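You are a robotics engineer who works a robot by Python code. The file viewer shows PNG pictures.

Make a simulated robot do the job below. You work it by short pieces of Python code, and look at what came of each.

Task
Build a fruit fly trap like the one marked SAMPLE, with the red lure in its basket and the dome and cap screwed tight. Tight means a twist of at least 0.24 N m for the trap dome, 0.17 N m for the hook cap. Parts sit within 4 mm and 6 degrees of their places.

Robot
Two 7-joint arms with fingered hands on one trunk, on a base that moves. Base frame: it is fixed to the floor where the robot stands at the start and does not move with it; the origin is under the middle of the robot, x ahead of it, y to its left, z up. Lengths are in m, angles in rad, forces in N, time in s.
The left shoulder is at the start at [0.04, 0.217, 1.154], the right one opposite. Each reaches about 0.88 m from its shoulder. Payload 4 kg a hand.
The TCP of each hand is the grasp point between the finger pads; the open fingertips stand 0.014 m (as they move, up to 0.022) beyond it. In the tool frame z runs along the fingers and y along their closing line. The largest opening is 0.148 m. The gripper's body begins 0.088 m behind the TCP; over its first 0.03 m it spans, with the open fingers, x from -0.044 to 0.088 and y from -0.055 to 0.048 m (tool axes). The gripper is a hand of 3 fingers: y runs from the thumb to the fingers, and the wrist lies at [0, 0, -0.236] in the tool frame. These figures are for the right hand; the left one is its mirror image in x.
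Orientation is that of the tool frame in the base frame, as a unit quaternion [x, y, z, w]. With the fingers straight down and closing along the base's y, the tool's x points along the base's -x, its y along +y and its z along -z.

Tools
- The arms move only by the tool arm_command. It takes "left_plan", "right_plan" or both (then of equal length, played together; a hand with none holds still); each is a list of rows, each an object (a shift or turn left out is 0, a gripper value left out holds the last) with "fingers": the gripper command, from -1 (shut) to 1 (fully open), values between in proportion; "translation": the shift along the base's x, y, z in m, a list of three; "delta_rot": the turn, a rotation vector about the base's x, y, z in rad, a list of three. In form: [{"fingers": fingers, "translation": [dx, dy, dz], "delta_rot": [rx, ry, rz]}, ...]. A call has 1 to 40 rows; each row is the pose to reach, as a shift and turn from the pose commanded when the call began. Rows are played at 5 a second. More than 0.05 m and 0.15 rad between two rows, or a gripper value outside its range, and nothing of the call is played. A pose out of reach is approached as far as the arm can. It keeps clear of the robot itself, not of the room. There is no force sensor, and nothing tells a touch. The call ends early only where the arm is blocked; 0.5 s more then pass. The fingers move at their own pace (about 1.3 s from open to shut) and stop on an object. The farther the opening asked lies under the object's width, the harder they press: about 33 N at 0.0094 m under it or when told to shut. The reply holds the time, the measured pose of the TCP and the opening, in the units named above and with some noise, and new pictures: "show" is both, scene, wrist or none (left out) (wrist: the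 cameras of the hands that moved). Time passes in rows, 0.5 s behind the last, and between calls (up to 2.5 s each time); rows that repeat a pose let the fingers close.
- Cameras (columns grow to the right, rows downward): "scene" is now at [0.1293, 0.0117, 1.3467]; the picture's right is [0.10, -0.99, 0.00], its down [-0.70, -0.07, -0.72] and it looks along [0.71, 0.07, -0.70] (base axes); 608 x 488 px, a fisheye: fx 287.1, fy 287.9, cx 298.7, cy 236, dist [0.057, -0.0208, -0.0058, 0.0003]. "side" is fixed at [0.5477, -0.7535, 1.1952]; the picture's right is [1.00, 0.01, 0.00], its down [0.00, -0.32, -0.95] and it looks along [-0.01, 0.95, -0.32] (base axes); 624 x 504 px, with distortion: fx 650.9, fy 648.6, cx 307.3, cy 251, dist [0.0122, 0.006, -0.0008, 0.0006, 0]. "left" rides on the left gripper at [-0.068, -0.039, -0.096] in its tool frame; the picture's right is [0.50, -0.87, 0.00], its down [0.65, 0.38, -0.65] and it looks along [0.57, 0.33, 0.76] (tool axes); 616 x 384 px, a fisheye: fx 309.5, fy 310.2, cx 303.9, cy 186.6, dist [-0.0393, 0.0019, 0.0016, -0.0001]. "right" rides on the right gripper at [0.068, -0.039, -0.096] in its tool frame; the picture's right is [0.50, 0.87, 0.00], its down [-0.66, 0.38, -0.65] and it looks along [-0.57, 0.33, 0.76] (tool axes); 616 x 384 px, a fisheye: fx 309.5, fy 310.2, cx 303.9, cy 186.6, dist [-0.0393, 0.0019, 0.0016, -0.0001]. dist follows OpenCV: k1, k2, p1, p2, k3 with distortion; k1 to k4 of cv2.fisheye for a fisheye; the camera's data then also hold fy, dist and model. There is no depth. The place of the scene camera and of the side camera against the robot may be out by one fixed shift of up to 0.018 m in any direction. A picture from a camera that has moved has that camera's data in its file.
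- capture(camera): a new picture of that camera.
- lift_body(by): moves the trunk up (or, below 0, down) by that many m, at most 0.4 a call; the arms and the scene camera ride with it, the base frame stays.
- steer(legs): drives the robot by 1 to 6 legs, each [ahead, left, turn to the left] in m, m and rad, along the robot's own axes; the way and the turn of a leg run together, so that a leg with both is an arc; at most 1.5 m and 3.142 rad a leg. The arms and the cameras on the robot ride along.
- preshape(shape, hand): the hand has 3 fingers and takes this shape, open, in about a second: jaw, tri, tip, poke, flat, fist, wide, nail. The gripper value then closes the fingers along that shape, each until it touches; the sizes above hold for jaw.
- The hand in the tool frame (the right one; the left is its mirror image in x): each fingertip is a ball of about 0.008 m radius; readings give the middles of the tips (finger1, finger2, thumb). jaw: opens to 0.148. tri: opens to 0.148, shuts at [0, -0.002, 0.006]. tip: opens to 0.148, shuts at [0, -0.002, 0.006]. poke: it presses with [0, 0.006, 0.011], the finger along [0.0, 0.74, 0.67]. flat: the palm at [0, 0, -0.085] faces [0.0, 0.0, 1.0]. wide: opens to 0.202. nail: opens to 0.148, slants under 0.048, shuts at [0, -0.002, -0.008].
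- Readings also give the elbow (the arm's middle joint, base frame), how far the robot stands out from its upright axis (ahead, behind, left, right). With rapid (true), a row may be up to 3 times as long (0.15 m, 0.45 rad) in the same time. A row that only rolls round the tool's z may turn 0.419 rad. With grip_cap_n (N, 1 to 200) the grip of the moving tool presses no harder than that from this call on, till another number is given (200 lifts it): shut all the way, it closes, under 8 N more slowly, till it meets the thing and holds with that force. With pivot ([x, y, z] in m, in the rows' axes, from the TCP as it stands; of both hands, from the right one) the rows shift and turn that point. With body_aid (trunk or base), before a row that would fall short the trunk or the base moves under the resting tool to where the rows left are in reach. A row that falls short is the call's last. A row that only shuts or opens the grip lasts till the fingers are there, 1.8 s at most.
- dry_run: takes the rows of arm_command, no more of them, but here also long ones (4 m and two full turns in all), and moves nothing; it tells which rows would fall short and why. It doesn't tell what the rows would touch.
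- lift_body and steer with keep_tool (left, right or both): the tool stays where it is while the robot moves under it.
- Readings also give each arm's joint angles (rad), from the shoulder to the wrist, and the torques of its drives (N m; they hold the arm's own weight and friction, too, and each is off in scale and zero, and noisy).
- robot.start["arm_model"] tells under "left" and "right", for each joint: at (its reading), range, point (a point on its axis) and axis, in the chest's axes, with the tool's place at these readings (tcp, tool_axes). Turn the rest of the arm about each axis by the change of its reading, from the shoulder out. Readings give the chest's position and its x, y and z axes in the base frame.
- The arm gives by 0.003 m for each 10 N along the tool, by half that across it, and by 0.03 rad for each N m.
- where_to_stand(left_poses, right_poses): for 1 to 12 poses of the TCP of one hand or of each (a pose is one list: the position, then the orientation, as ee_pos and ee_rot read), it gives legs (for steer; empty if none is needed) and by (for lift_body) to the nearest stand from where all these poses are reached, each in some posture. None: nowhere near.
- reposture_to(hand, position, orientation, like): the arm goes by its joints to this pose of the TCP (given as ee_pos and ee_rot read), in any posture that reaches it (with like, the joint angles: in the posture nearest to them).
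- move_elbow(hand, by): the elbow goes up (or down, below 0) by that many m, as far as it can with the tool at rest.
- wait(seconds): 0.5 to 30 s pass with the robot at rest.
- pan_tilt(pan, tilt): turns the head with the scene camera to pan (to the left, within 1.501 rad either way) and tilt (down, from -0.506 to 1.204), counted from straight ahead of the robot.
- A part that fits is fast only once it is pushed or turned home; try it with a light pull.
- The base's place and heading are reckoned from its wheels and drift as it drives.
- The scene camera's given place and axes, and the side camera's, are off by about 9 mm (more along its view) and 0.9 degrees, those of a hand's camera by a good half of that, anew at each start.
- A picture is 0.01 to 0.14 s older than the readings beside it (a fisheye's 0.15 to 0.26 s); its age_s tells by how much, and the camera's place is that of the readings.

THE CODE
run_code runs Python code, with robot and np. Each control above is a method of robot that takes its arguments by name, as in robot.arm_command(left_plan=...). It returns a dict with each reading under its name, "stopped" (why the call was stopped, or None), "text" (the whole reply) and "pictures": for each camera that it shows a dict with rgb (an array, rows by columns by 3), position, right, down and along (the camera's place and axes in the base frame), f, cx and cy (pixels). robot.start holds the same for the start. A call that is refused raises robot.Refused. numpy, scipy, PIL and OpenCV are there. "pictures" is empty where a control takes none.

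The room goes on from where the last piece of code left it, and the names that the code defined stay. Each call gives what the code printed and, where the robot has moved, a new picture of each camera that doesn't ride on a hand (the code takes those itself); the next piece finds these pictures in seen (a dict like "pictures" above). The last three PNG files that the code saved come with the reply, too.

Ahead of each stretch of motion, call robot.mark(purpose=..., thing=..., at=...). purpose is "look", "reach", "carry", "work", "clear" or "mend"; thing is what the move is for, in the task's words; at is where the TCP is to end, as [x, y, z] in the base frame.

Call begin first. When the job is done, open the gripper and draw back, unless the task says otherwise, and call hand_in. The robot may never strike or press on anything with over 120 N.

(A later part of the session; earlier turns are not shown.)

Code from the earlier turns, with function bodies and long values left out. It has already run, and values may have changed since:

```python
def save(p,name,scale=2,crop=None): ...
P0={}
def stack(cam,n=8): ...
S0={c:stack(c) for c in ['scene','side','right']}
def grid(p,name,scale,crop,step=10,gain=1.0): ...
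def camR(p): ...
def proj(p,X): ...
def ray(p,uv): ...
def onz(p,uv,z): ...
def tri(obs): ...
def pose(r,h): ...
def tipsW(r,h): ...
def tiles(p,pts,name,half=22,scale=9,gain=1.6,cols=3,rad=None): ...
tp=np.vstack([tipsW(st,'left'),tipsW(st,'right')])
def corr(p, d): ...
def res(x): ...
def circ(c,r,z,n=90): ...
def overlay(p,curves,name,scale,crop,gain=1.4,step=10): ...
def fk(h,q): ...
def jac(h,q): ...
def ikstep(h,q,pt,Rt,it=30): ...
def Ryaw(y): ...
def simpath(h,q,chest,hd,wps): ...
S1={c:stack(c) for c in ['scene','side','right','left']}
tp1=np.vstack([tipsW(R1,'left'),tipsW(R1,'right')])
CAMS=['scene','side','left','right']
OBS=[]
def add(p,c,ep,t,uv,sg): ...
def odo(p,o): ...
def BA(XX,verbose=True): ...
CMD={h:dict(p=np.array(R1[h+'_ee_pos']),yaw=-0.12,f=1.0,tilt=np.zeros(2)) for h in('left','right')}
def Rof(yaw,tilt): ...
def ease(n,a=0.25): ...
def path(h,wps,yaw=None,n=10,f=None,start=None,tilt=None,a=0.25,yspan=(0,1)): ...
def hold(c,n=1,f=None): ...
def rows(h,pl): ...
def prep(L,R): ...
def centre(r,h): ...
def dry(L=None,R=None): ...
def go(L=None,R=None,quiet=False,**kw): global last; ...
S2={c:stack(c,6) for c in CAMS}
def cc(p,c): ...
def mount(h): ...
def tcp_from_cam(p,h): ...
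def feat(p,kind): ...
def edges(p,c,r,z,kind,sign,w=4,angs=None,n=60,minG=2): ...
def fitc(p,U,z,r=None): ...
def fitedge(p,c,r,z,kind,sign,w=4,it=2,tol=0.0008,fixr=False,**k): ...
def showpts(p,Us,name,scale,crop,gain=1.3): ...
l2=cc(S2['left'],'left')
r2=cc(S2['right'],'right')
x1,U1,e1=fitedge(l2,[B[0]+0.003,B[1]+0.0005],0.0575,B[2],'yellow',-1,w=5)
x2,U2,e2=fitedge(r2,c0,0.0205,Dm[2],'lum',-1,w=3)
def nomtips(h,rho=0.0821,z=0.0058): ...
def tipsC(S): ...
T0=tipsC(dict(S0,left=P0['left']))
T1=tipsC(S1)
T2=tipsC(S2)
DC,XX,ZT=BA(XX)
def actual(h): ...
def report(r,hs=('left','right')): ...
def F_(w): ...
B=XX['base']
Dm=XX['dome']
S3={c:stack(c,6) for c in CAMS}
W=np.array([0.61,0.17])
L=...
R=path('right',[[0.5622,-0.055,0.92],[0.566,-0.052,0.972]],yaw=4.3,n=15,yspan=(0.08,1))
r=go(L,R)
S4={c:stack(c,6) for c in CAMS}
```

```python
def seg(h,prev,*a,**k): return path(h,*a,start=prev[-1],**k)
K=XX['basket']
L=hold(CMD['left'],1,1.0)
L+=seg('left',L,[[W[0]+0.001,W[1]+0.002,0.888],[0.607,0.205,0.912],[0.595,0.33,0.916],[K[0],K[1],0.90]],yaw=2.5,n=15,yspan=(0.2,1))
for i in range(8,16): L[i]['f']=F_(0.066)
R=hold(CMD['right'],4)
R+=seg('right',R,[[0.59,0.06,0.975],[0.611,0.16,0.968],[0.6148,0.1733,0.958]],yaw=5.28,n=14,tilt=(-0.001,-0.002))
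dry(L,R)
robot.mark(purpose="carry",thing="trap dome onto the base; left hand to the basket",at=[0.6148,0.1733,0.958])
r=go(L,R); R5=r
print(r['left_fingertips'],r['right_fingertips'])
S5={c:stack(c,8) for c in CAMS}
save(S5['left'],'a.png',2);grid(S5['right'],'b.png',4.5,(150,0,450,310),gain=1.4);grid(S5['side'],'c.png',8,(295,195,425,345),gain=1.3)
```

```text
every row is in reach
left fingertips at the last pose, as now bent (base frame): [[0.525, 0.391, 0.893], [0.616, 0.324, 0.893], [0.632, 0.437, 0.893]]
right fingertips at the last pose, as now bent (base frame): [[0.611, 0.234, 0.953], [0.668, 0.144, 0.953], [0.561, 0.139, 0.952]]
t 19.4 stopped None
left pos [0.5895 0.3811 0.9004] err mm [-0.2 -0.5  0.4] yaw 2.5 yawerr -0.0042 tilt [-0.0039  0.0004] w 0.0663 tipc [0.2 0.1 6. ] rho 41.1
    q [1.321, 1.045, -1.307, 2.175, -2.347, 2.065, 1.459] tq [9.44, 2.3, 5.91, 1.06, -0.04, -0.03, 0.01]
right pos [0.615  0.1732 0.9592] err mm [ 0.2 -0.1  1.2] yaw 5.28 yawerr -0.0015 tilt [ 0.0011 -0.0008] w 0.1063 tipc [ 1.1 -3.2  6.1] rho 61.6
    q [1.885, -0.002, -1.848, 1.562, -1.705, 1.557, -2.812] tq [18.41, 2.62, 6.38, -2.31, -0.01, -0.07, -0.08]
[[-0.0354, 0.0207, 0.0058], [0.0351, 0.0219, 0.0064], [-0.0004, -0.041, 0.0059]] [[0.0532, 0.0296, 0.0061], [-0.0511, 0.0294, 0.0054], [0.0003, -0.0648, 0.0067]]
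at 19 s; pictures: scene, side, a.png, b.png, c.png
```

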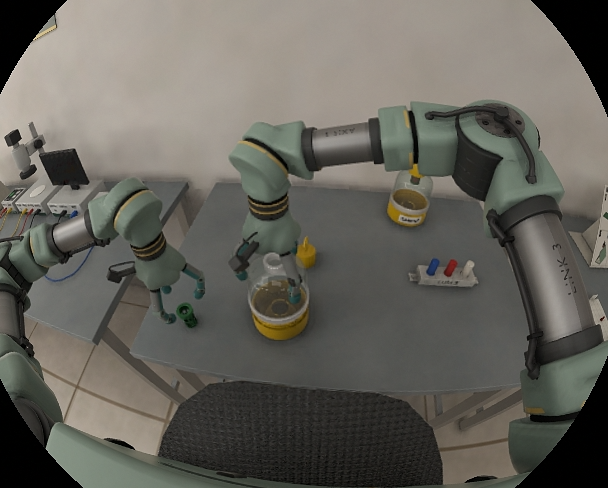

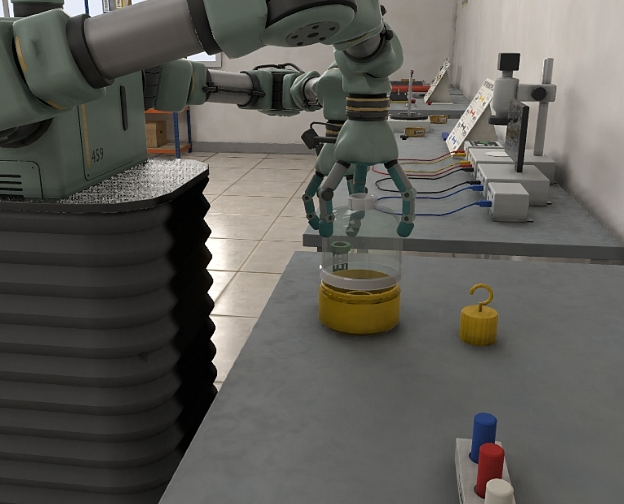

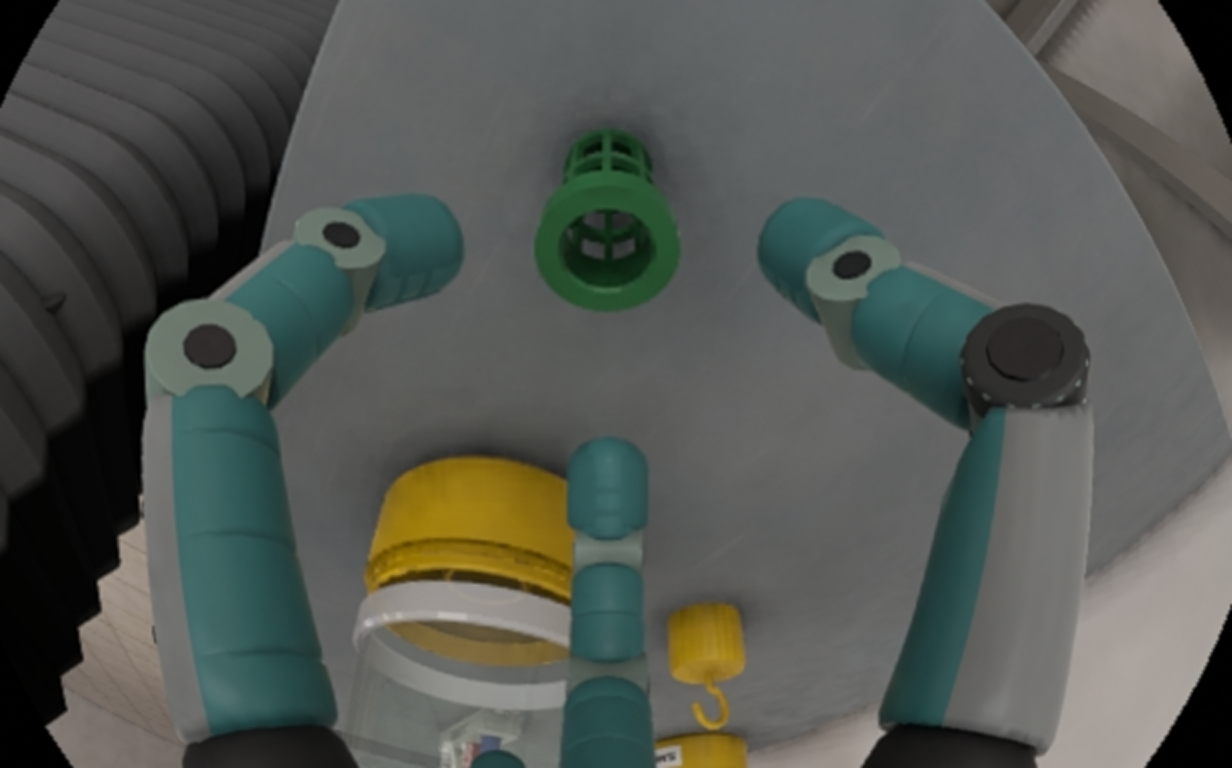

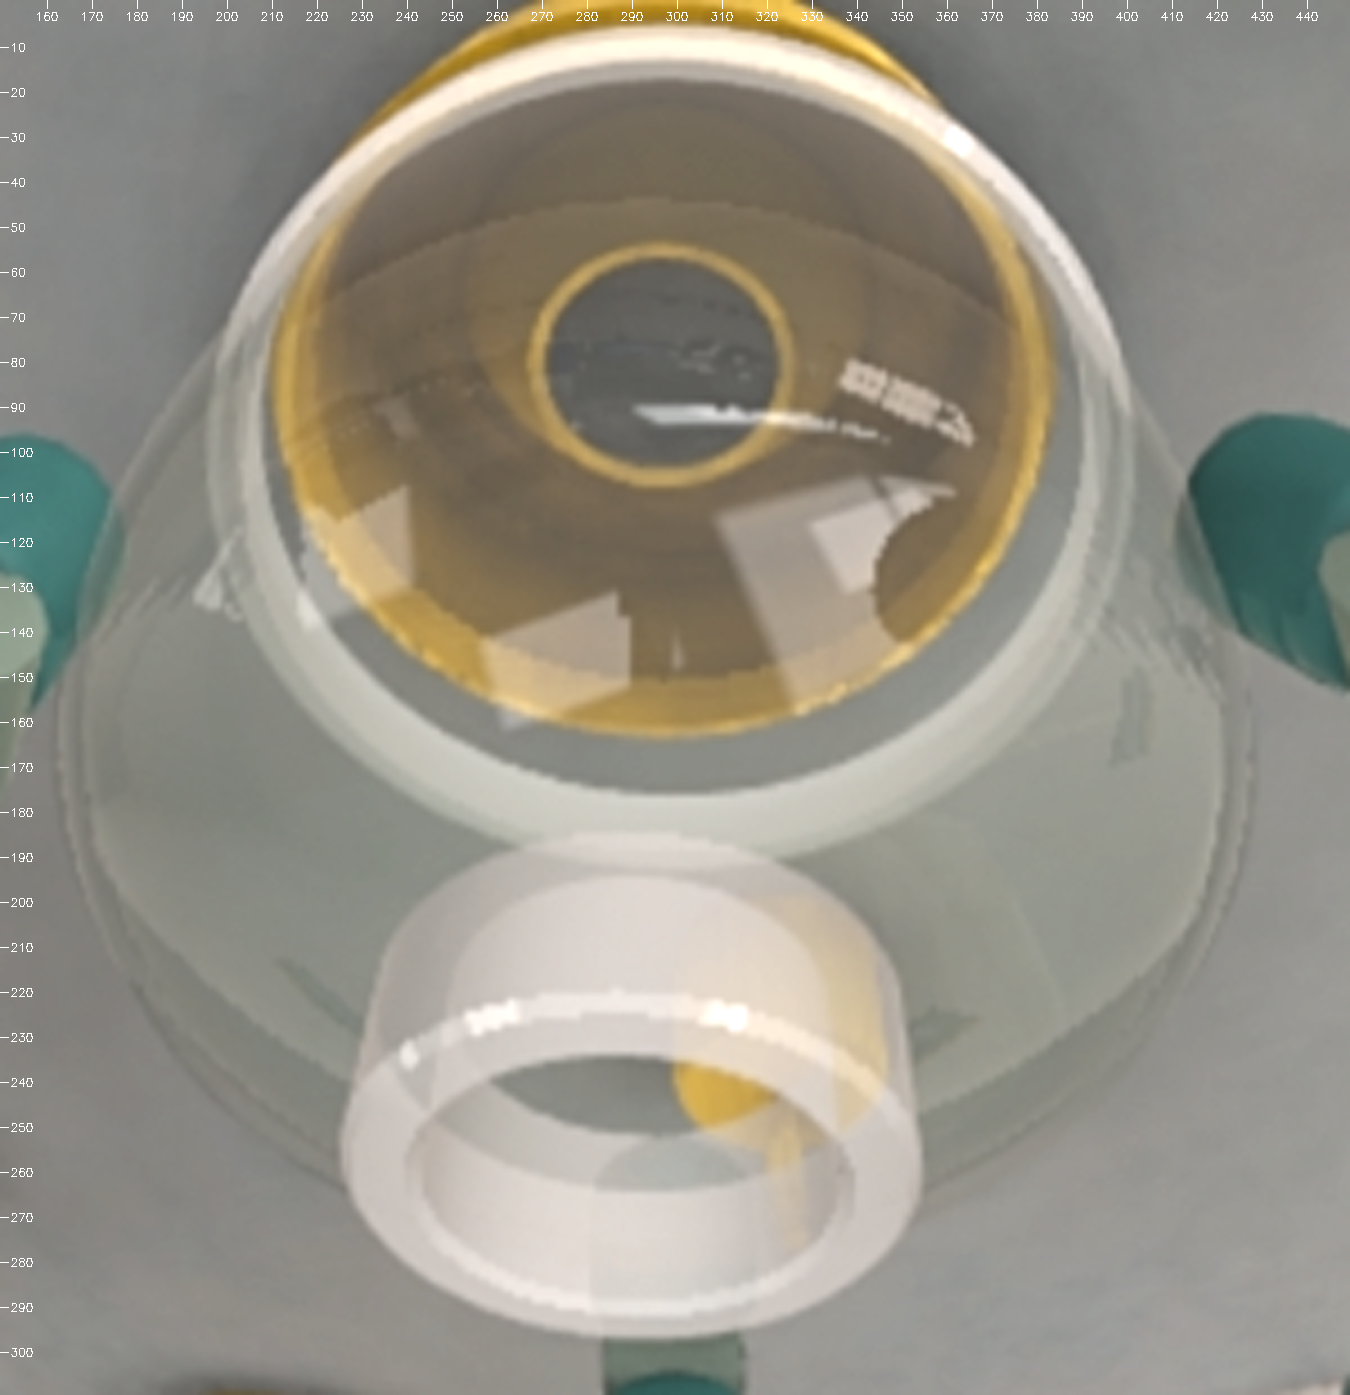

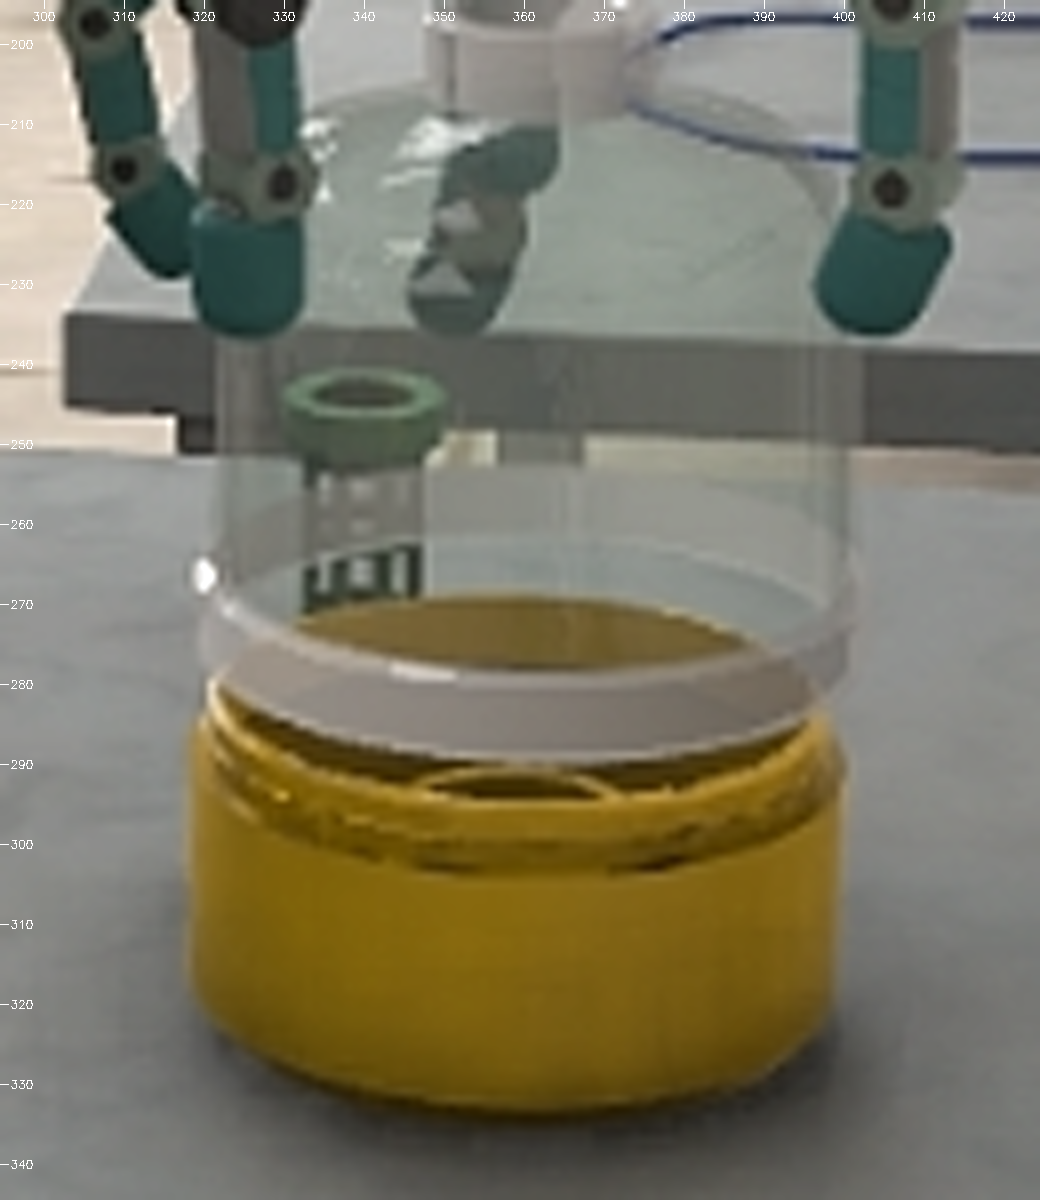

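```python
r5=cc(S5['right'],'right'); s5=cc(S5['side'],'side'); h5=cc(S5['scene'],'scene'); l5=cc(S5['left'],'left')
pT,RT=tcp_from_cam(S5['right'],'right'); camaz=np.degrees(np.arctan2(*(r5['position']-pT)[[1,0]])); print('camaz',camaz)
zb=0.8622; zd=pT[2]-0.0842
far=np.arange(camaz+180-95,camaz+180+96,5)
xb,Ub,eb=fitedge(r5,[0.612,0.171],0.0577,zb,'yellow',-1,w=5,angs=far); print('base rim',xb,len(Ub),eb)
xbf,_,_=fitedge(r5,xb,0.0577,zb,'yellow',-1,w=2,angs=far,fixr=True); print('  fixed r',xbf)
c0=onz(r5,(296.5,81),0.851); xf,Uf,ef=fitedge(r5,c0,0.0205,0.851,'yellow',-1,w=3); print('funnel',xf,len(Uf),ef)
xd,Ud,ed=fitedge(r5,[0.6125,0.172],0.059,zd,'lum',1,w=4,angs=np.arange(camaz+180-80,camaz+180+81,5)); print('skirt inner bottom',xd,len(Ud),ed)
zn=zd+0.1218
c0=onz(r5,(290,261),zn); xn,Un,en=fitedge(r5,c0,0.0203,zn,'lum',-1,w=4,angs=np.arange(camaz+180-100,camaz+180+101,5)); print('neck outer',xn,len(Un),en)
showpts(r5,[Ub,Uf,Ud,Un],'a.png',4.5,(150,0,450,310))
# side and scene
xs,Us,es=fitedge(s5,[0.612,0.171],0.0612,ZT,'yellow',-1,w=3,angs=np.arange(-175,-4,5),fixr=True); print('side base bottom',xs,len(Us),es)
overlay(s5,[circ(xs,0.0612,ZT),circ(xs,0.0577,zb),circ(xs,0.062,zd),circ(xs,0.062,zd+0.014)],'b.png',11,(305,245,415,340))
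overlay(h5,[circ(xs,0.0612,ZT),circ(xs,0.0577,zb),circ(xs,0.062,zd+0.014),circ(xs,0.0203,zn)],'c.png',13,(238,245,322,345))
print('TCP',pT)
```

```text
camaz 151.31870993556348
base rim [0.61048125 0.17119107 0.05854615] 39 0.00016388722319032826
  fixed r [0.61145553 0.17072841 0.0577    ]
funnel [0.60708785 0.17304005 0.02081261] 60 0.00020979344526950416
skirt inner bottom [0.61302328 0.17201006 0.0592242 ] 33 0.00011253550778424155
neck outer [0.6118179  0.1706098  0.02071949] 41 0.00012612848674506063
side base bottom [0.61161087 0.18141706 0.0612    ] 28 0.00026210904477678325
TCP [0.61502026 0.17319062 0.95921846]
at 19 s; pictures: a.png, b.png, c.png
```

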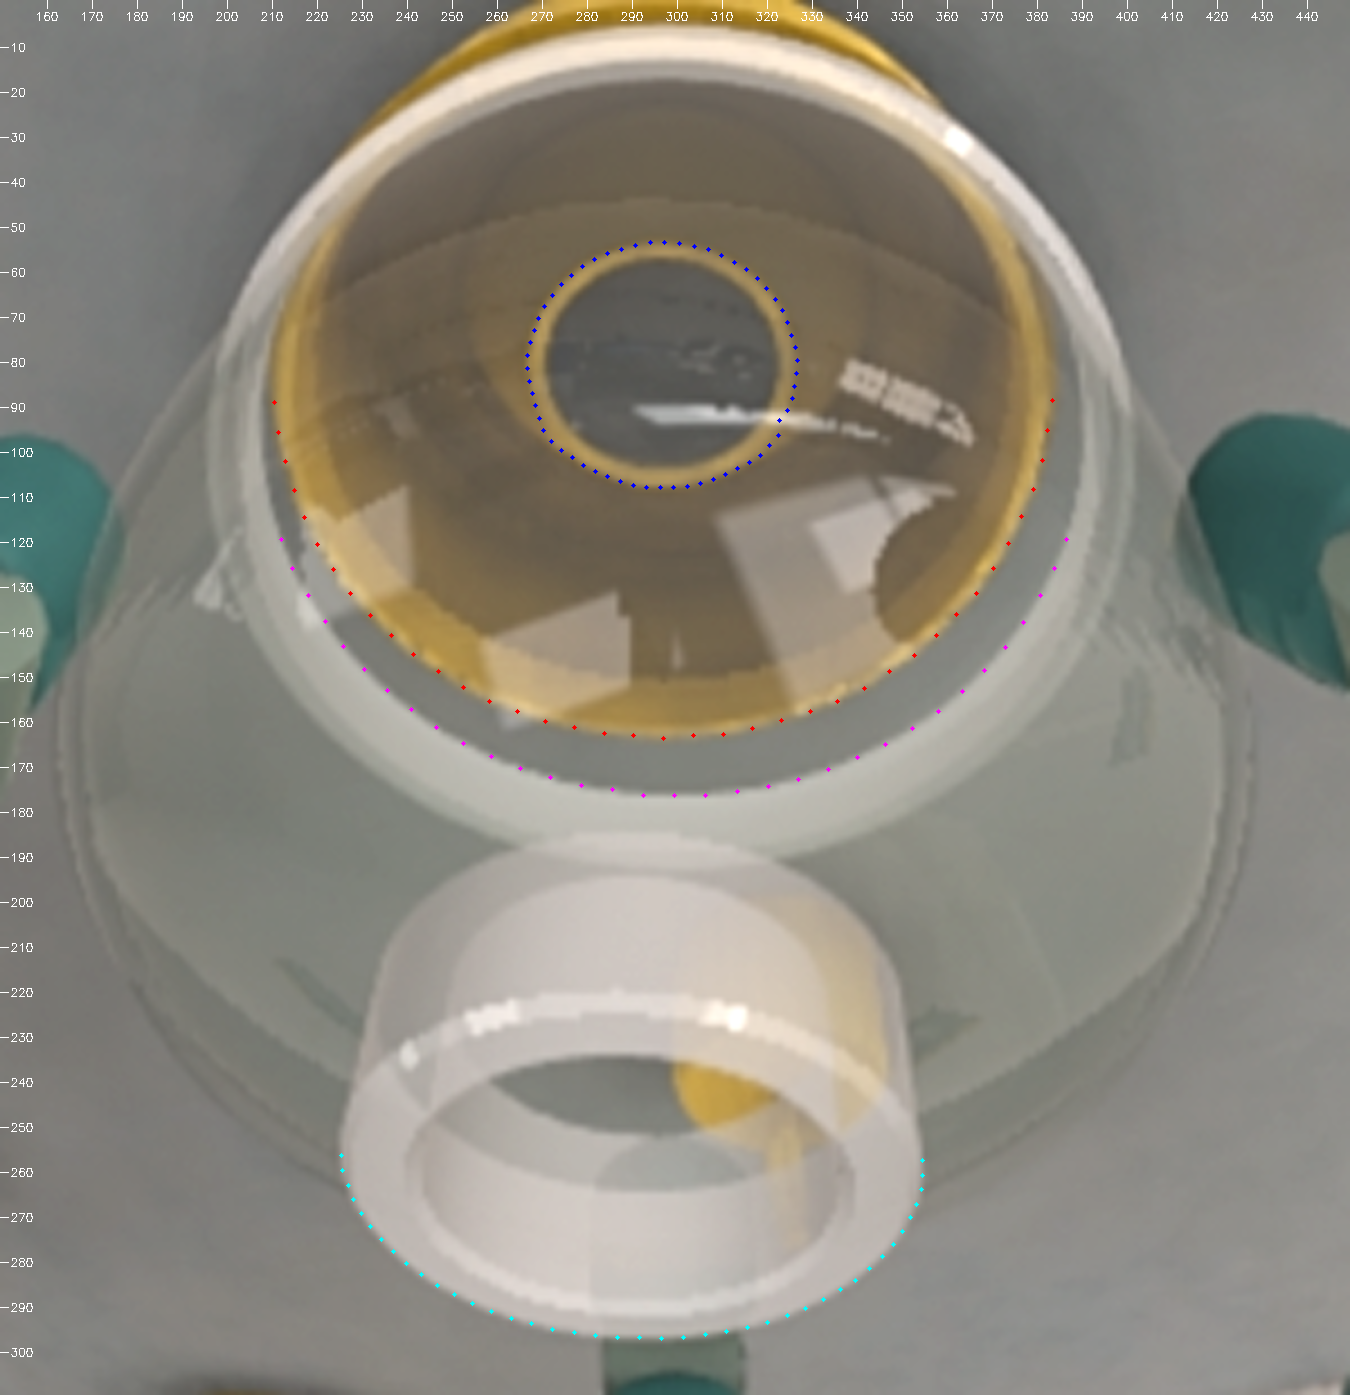

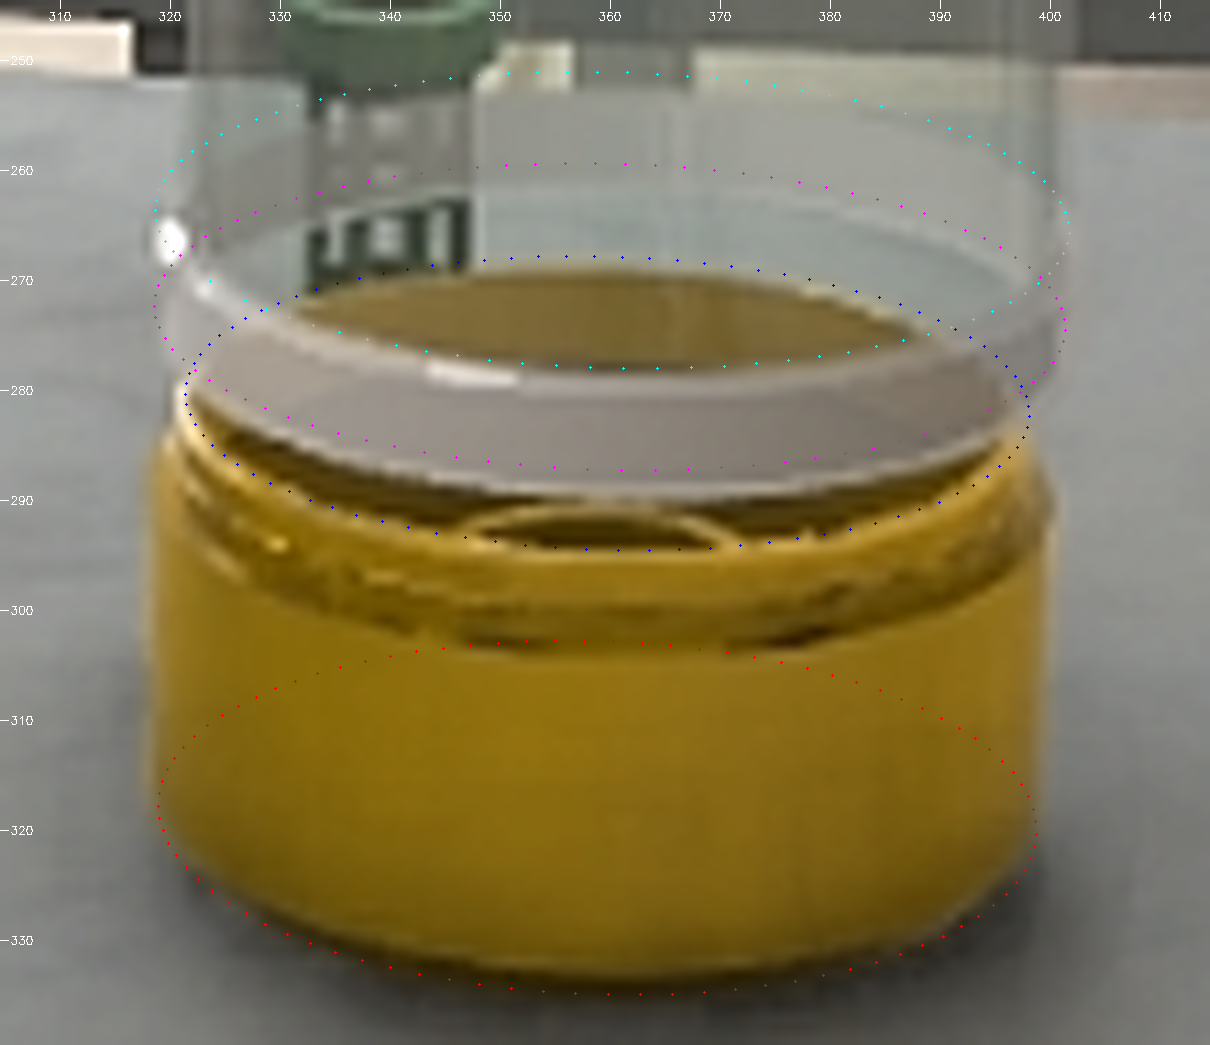

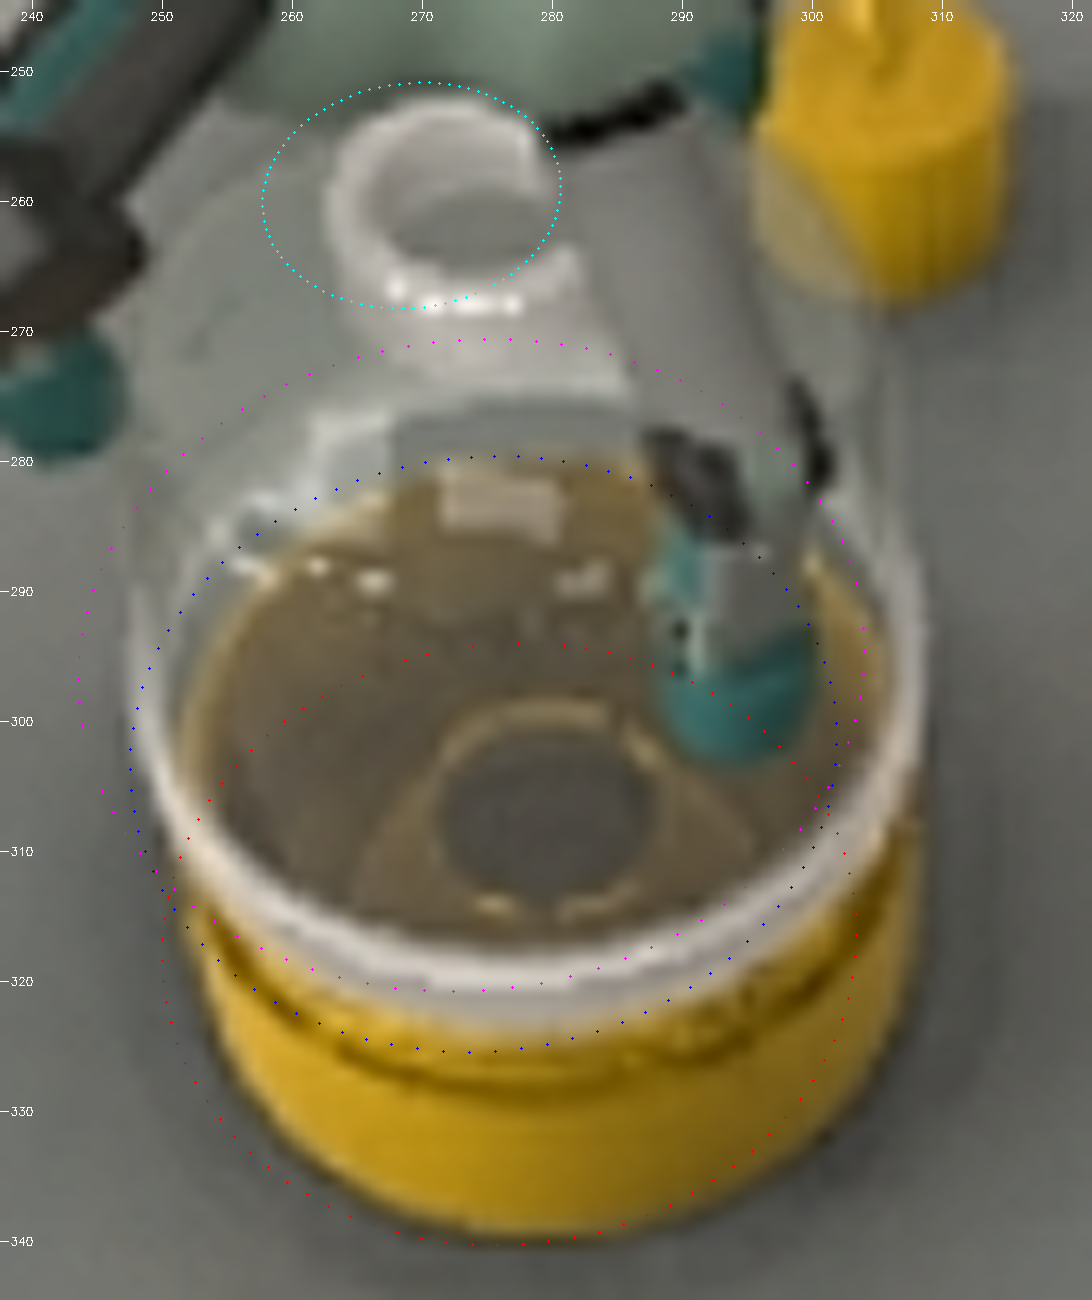

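```python
pL,RL=tcp_from_cam(S5['left'],'left'); azl=np.degrees(np.arctan2(*(l5['position']-pL)[[1,0]]))
for zk in (0.856,0.858,0.860):
    xk,Uk,ek=fitedge(l5,K,0.018,zk,'green',-1,w=4,angs=np.arange(azl+180-110,azl+180+111,5)); xki,Uki,eki=fitedge(l5,xk,0.0118,zk,'lum',1,w=3)
    print(zk,xk.round(4),len(Uk),round(ek,5),xki.round(4),len(Uki))
print(pL,azl)
showpts(l5,[Uk,Uki],'a.png',8,(250,50,360,170))
grid(S5['scene'],'b.png',12,(378,140,442,235),gain=1.6)
grid(S4['right'],'c.png',6,(520,180,616,355),gain=1.4)
```

```text
0.856 [0.5904 0.3785 0.0186] 45 6e-05 [0.5902 0.3787 0.0117] 60
0.858 [0.5901 0.3792 0.0184] 45 4e-05 [0.5898 0.3797 0.0115] 60
0.86 [0.5897 0.38   0.0181] 45 6e-05 [0.5893 0.3808 0.0114] 60
[0.58951162 0.38111647 0.90036848] 112.92053021462735
at 19 s; pictures: a.png, b.png, c.png
```

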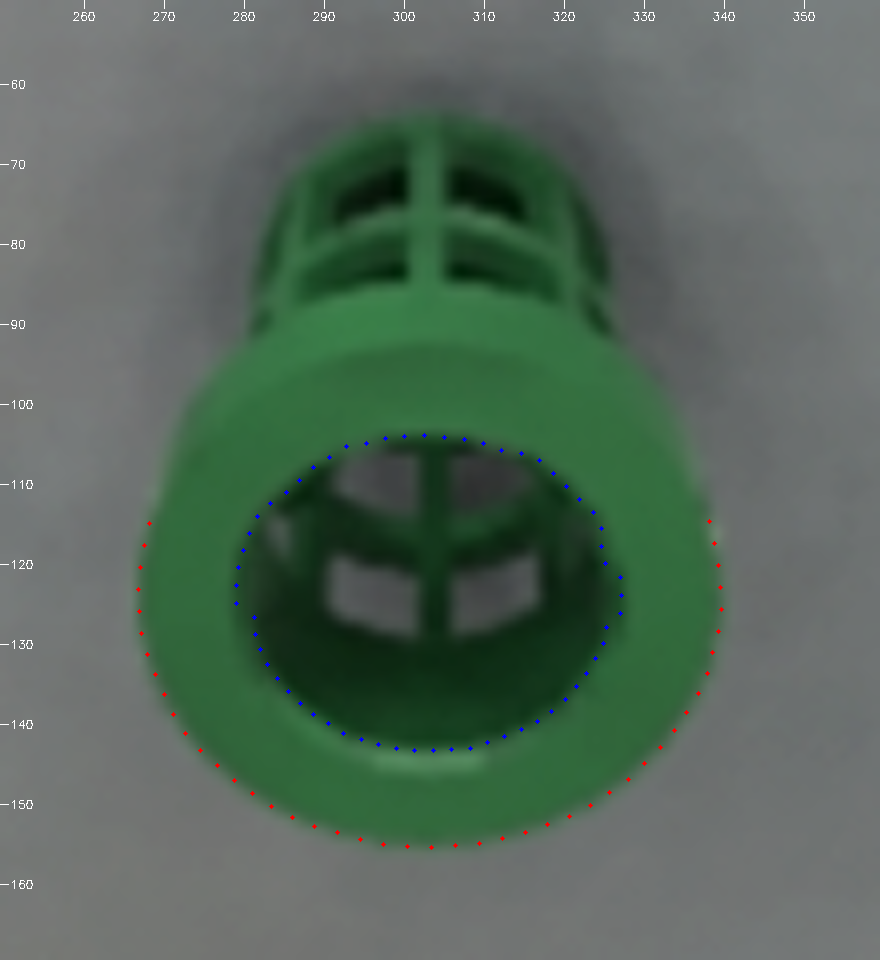

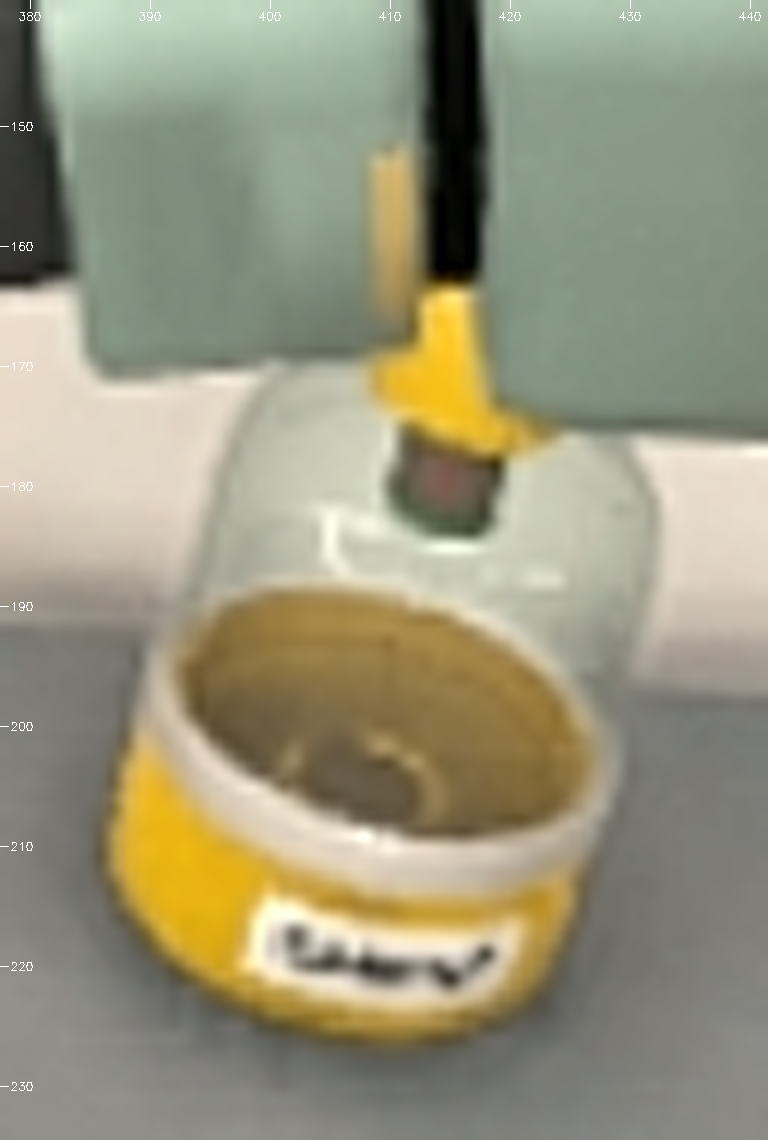

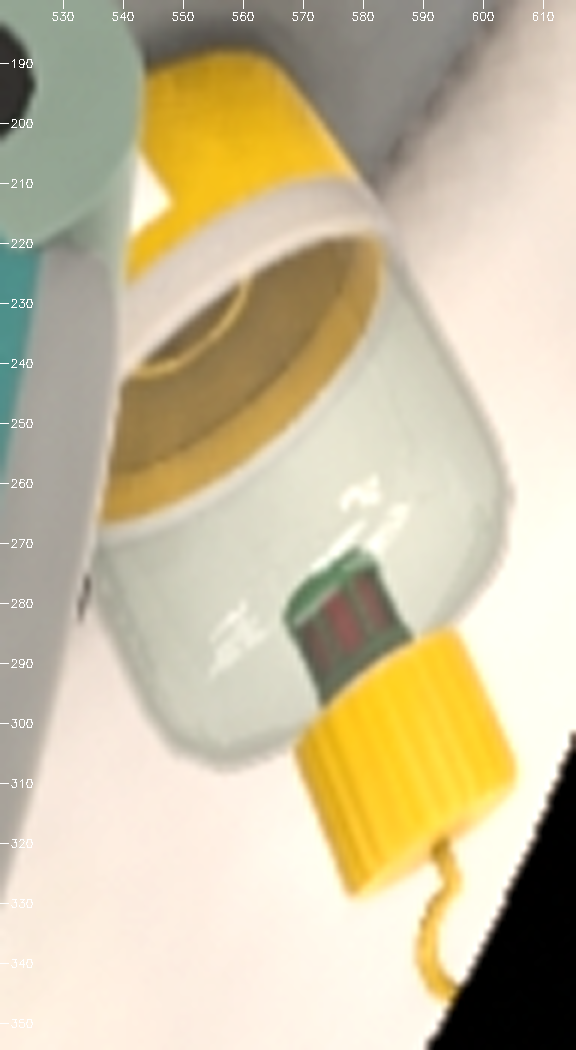

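```python
def tiltcheck(S,zn,zd,cn,cd):
    p=cc(S['right'],'right'); pT,RT=tcp_from_cam(S['right'],'right'); az=np.degrees(np.arctan2(*(p['position']-pT)[[1,0]]))
    xn,Un,en=fitedge(p,cn,0.0205,zn,'lum',-1,w=4,angs=np.arange(az+180-100,az+180+101,5))
    xd,Ud,ed=fitedge(p,cd,0.059,zd,'lum',1,w=4,angs=np.arange(az+180-80,az+180+81,5))
    rad=np.array([np.cos(np.radians(az)),np.sin(np.radians(az))]); lat=np.array([-rad[1],rad[0]])
    d=xn[:2]-xd[:2]; print(xn.round(4),xd.round(4),'rad,lat mm',round(d@rad*1000,2),round(d@lat*1000,2),'az',round(az),len(Un),len(Ud))
    return Un,Ud
tiltcheck(S2,0.9221,0.8003,[0.562,-0.055],[0.562,-0.055])
tiltcheck(S5,zn,zd,xn,xd)
a_=overlay(s5,[circ([0.6125,0.172],0.0205,zn,40),circ([0.6125,0.172],0.0205,zn-0.014,40),circ([0.6125,0.172],0.062,zd),circ([0.6125,0.172],0.062,zd+0.014)],'a.png',11,(305,180,415,300))
s0=cc(S0['side'],'side')
overlay(s0,[circ(Dm,0.0205,0.9221,40),circ(Dm,0.0205,0.9221-0.014,40),circ(Dm,0.062,ZT),circ(Dm,0.062,ZT+0.014)],'b.png',10,(270,290,392,432));
```

```text
[ 0.5627 -0.0544  0.0208] [ 0.5578 -0.0511  0.0569] rad,lat mm 5.96 0.33 az -37 40 14
[0.612  0.1706 0.0207] [0.613  0.172  0.0592] rad,lat mm 0.23 1.78 az 151 41 33
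at 19 s; pictures: a.png, b.png
```

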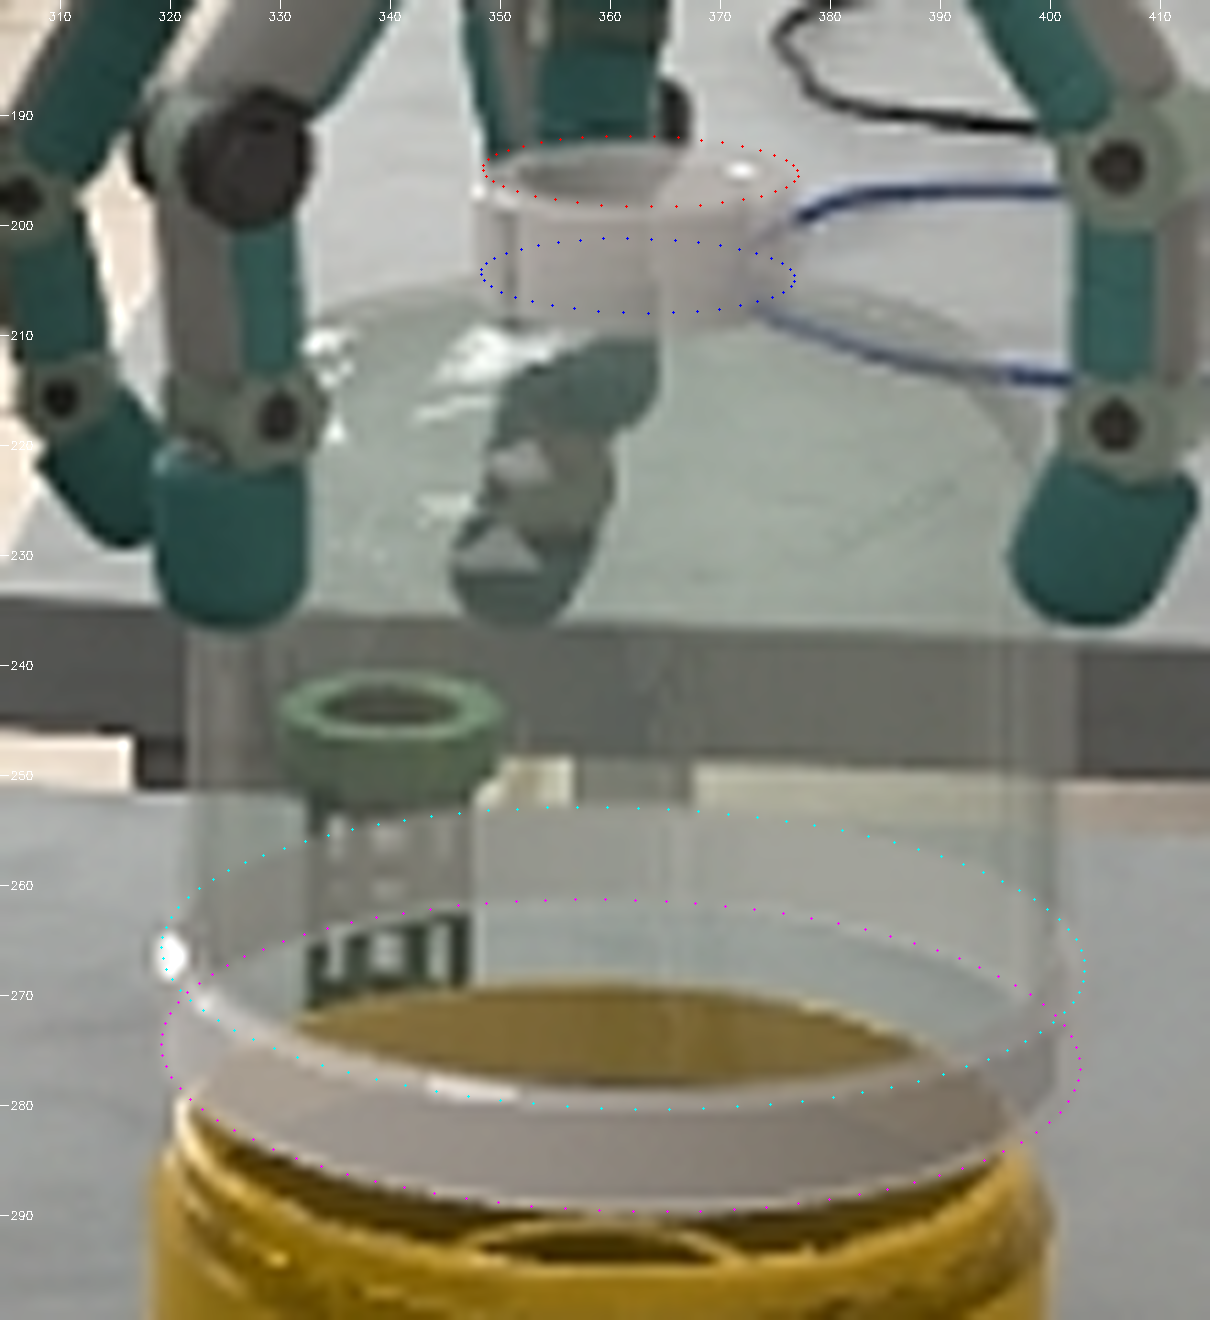

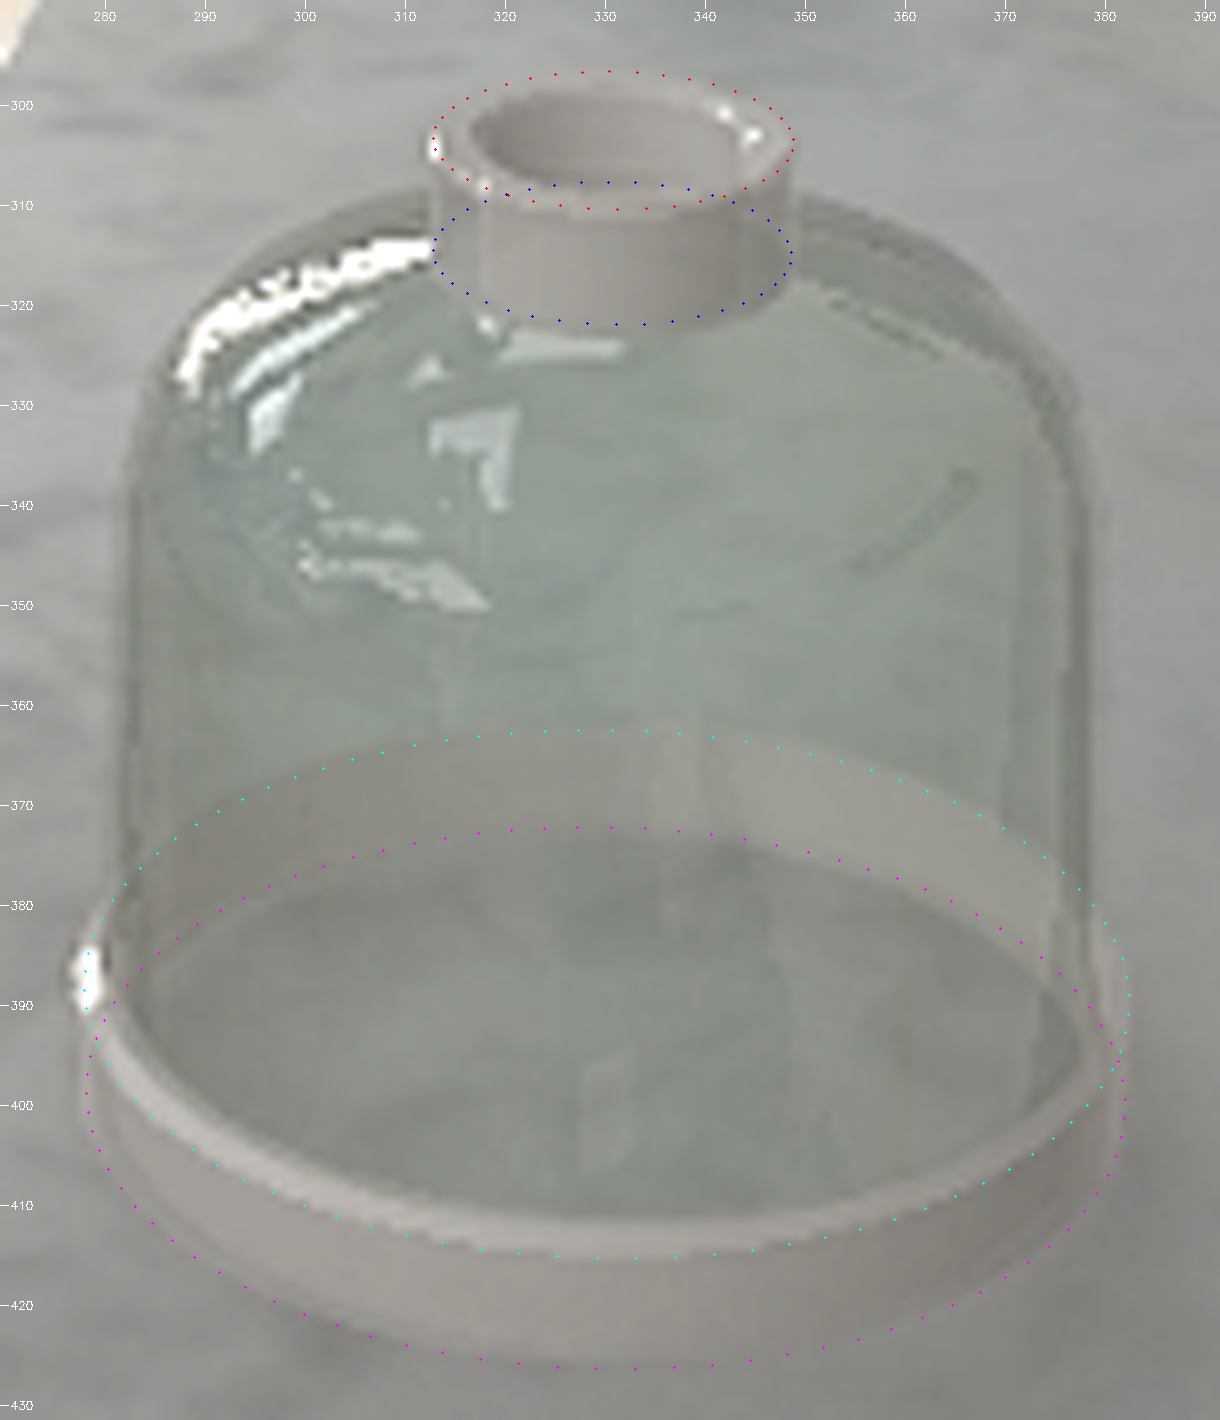

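```python
R=path('right',[[0.6140,0.1726,0.951]],n=3,tilt=CMD['right']['tilt']+[-0.008,0.006],a=0.2)
R+=seg('right',R,[[0.6140,0.1726,0.9385]],n=5,a=0.2)
L=path('left',[[0.5897,0.3797,0.8602]],yaw=2.7,n=5)
for i,w in enumerate(L): w['f']=F_(0.066-0.003*(i+1))
L+=hold(L[-1],1,F_(0.040))+hold(L[-1],2,F_(0.029))
robot.mark(purpose="carry",thing="trap dome onto the base; left hand grips the basket",at=[0.614,0.1726,0.9385])
r=go(L,R); R6=r
print(r['left_fingertips'],r['right_fingertips'])
S6={c:stack(c,8) for c in CAMS}
save(S6['left'],'a.png',2);grid(S6['right'],'b.png',4.5,(150,0,450,310),gain=1.4);grid(S6['side'],'c.png',8,(295,195,425,345),gain=1.3)
```

```text
t 21.6 stopped None
left pos [0.5896 0.3802 0.8611] err mm [-0.1  0.5  0.9] yaw 2.7 yawerr -0.0051 tilt [-0.0022  0.0026] w 0.0344 tipc [0.1 0.6 5. ] rho 22.6
    q [1.201, 1.031, -1.292, 2.155, -2.421, 2.009, 1.674] tq [9.3, 3.86, 5.56, 1.67, 0.0, -0.03, 0.05]
right pos [0.6148 0.1714 0.9421] err mm [ 0.8 -1.2  3.6] yaw 5.28 yawerr 0.0007 tilt [-0.0074  0.0087] w 0.1063 tipc [-0.1 -3.1  6.4] rho 61.7
    q [1.857, -0.009, -1.868, 1.56, -1.719, 1.539, -2.8] tq [15.7, 0.71, 5.46, -1.13, 0.25, 0.09, -0.06]
[[-0.0196, 0.0116, 0.0051], [0.0201, 0.0111, 0.0055], [-0.0007, -0.022, 0.0043]] [[0.0531, 0.0283, 0.0062], [-0.0536, 0.0277, 0.0062], [0.0003, -0.0648, 0.0067]]
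at 22 s; pictures: scene, side, a.png, b.png, c.png
```

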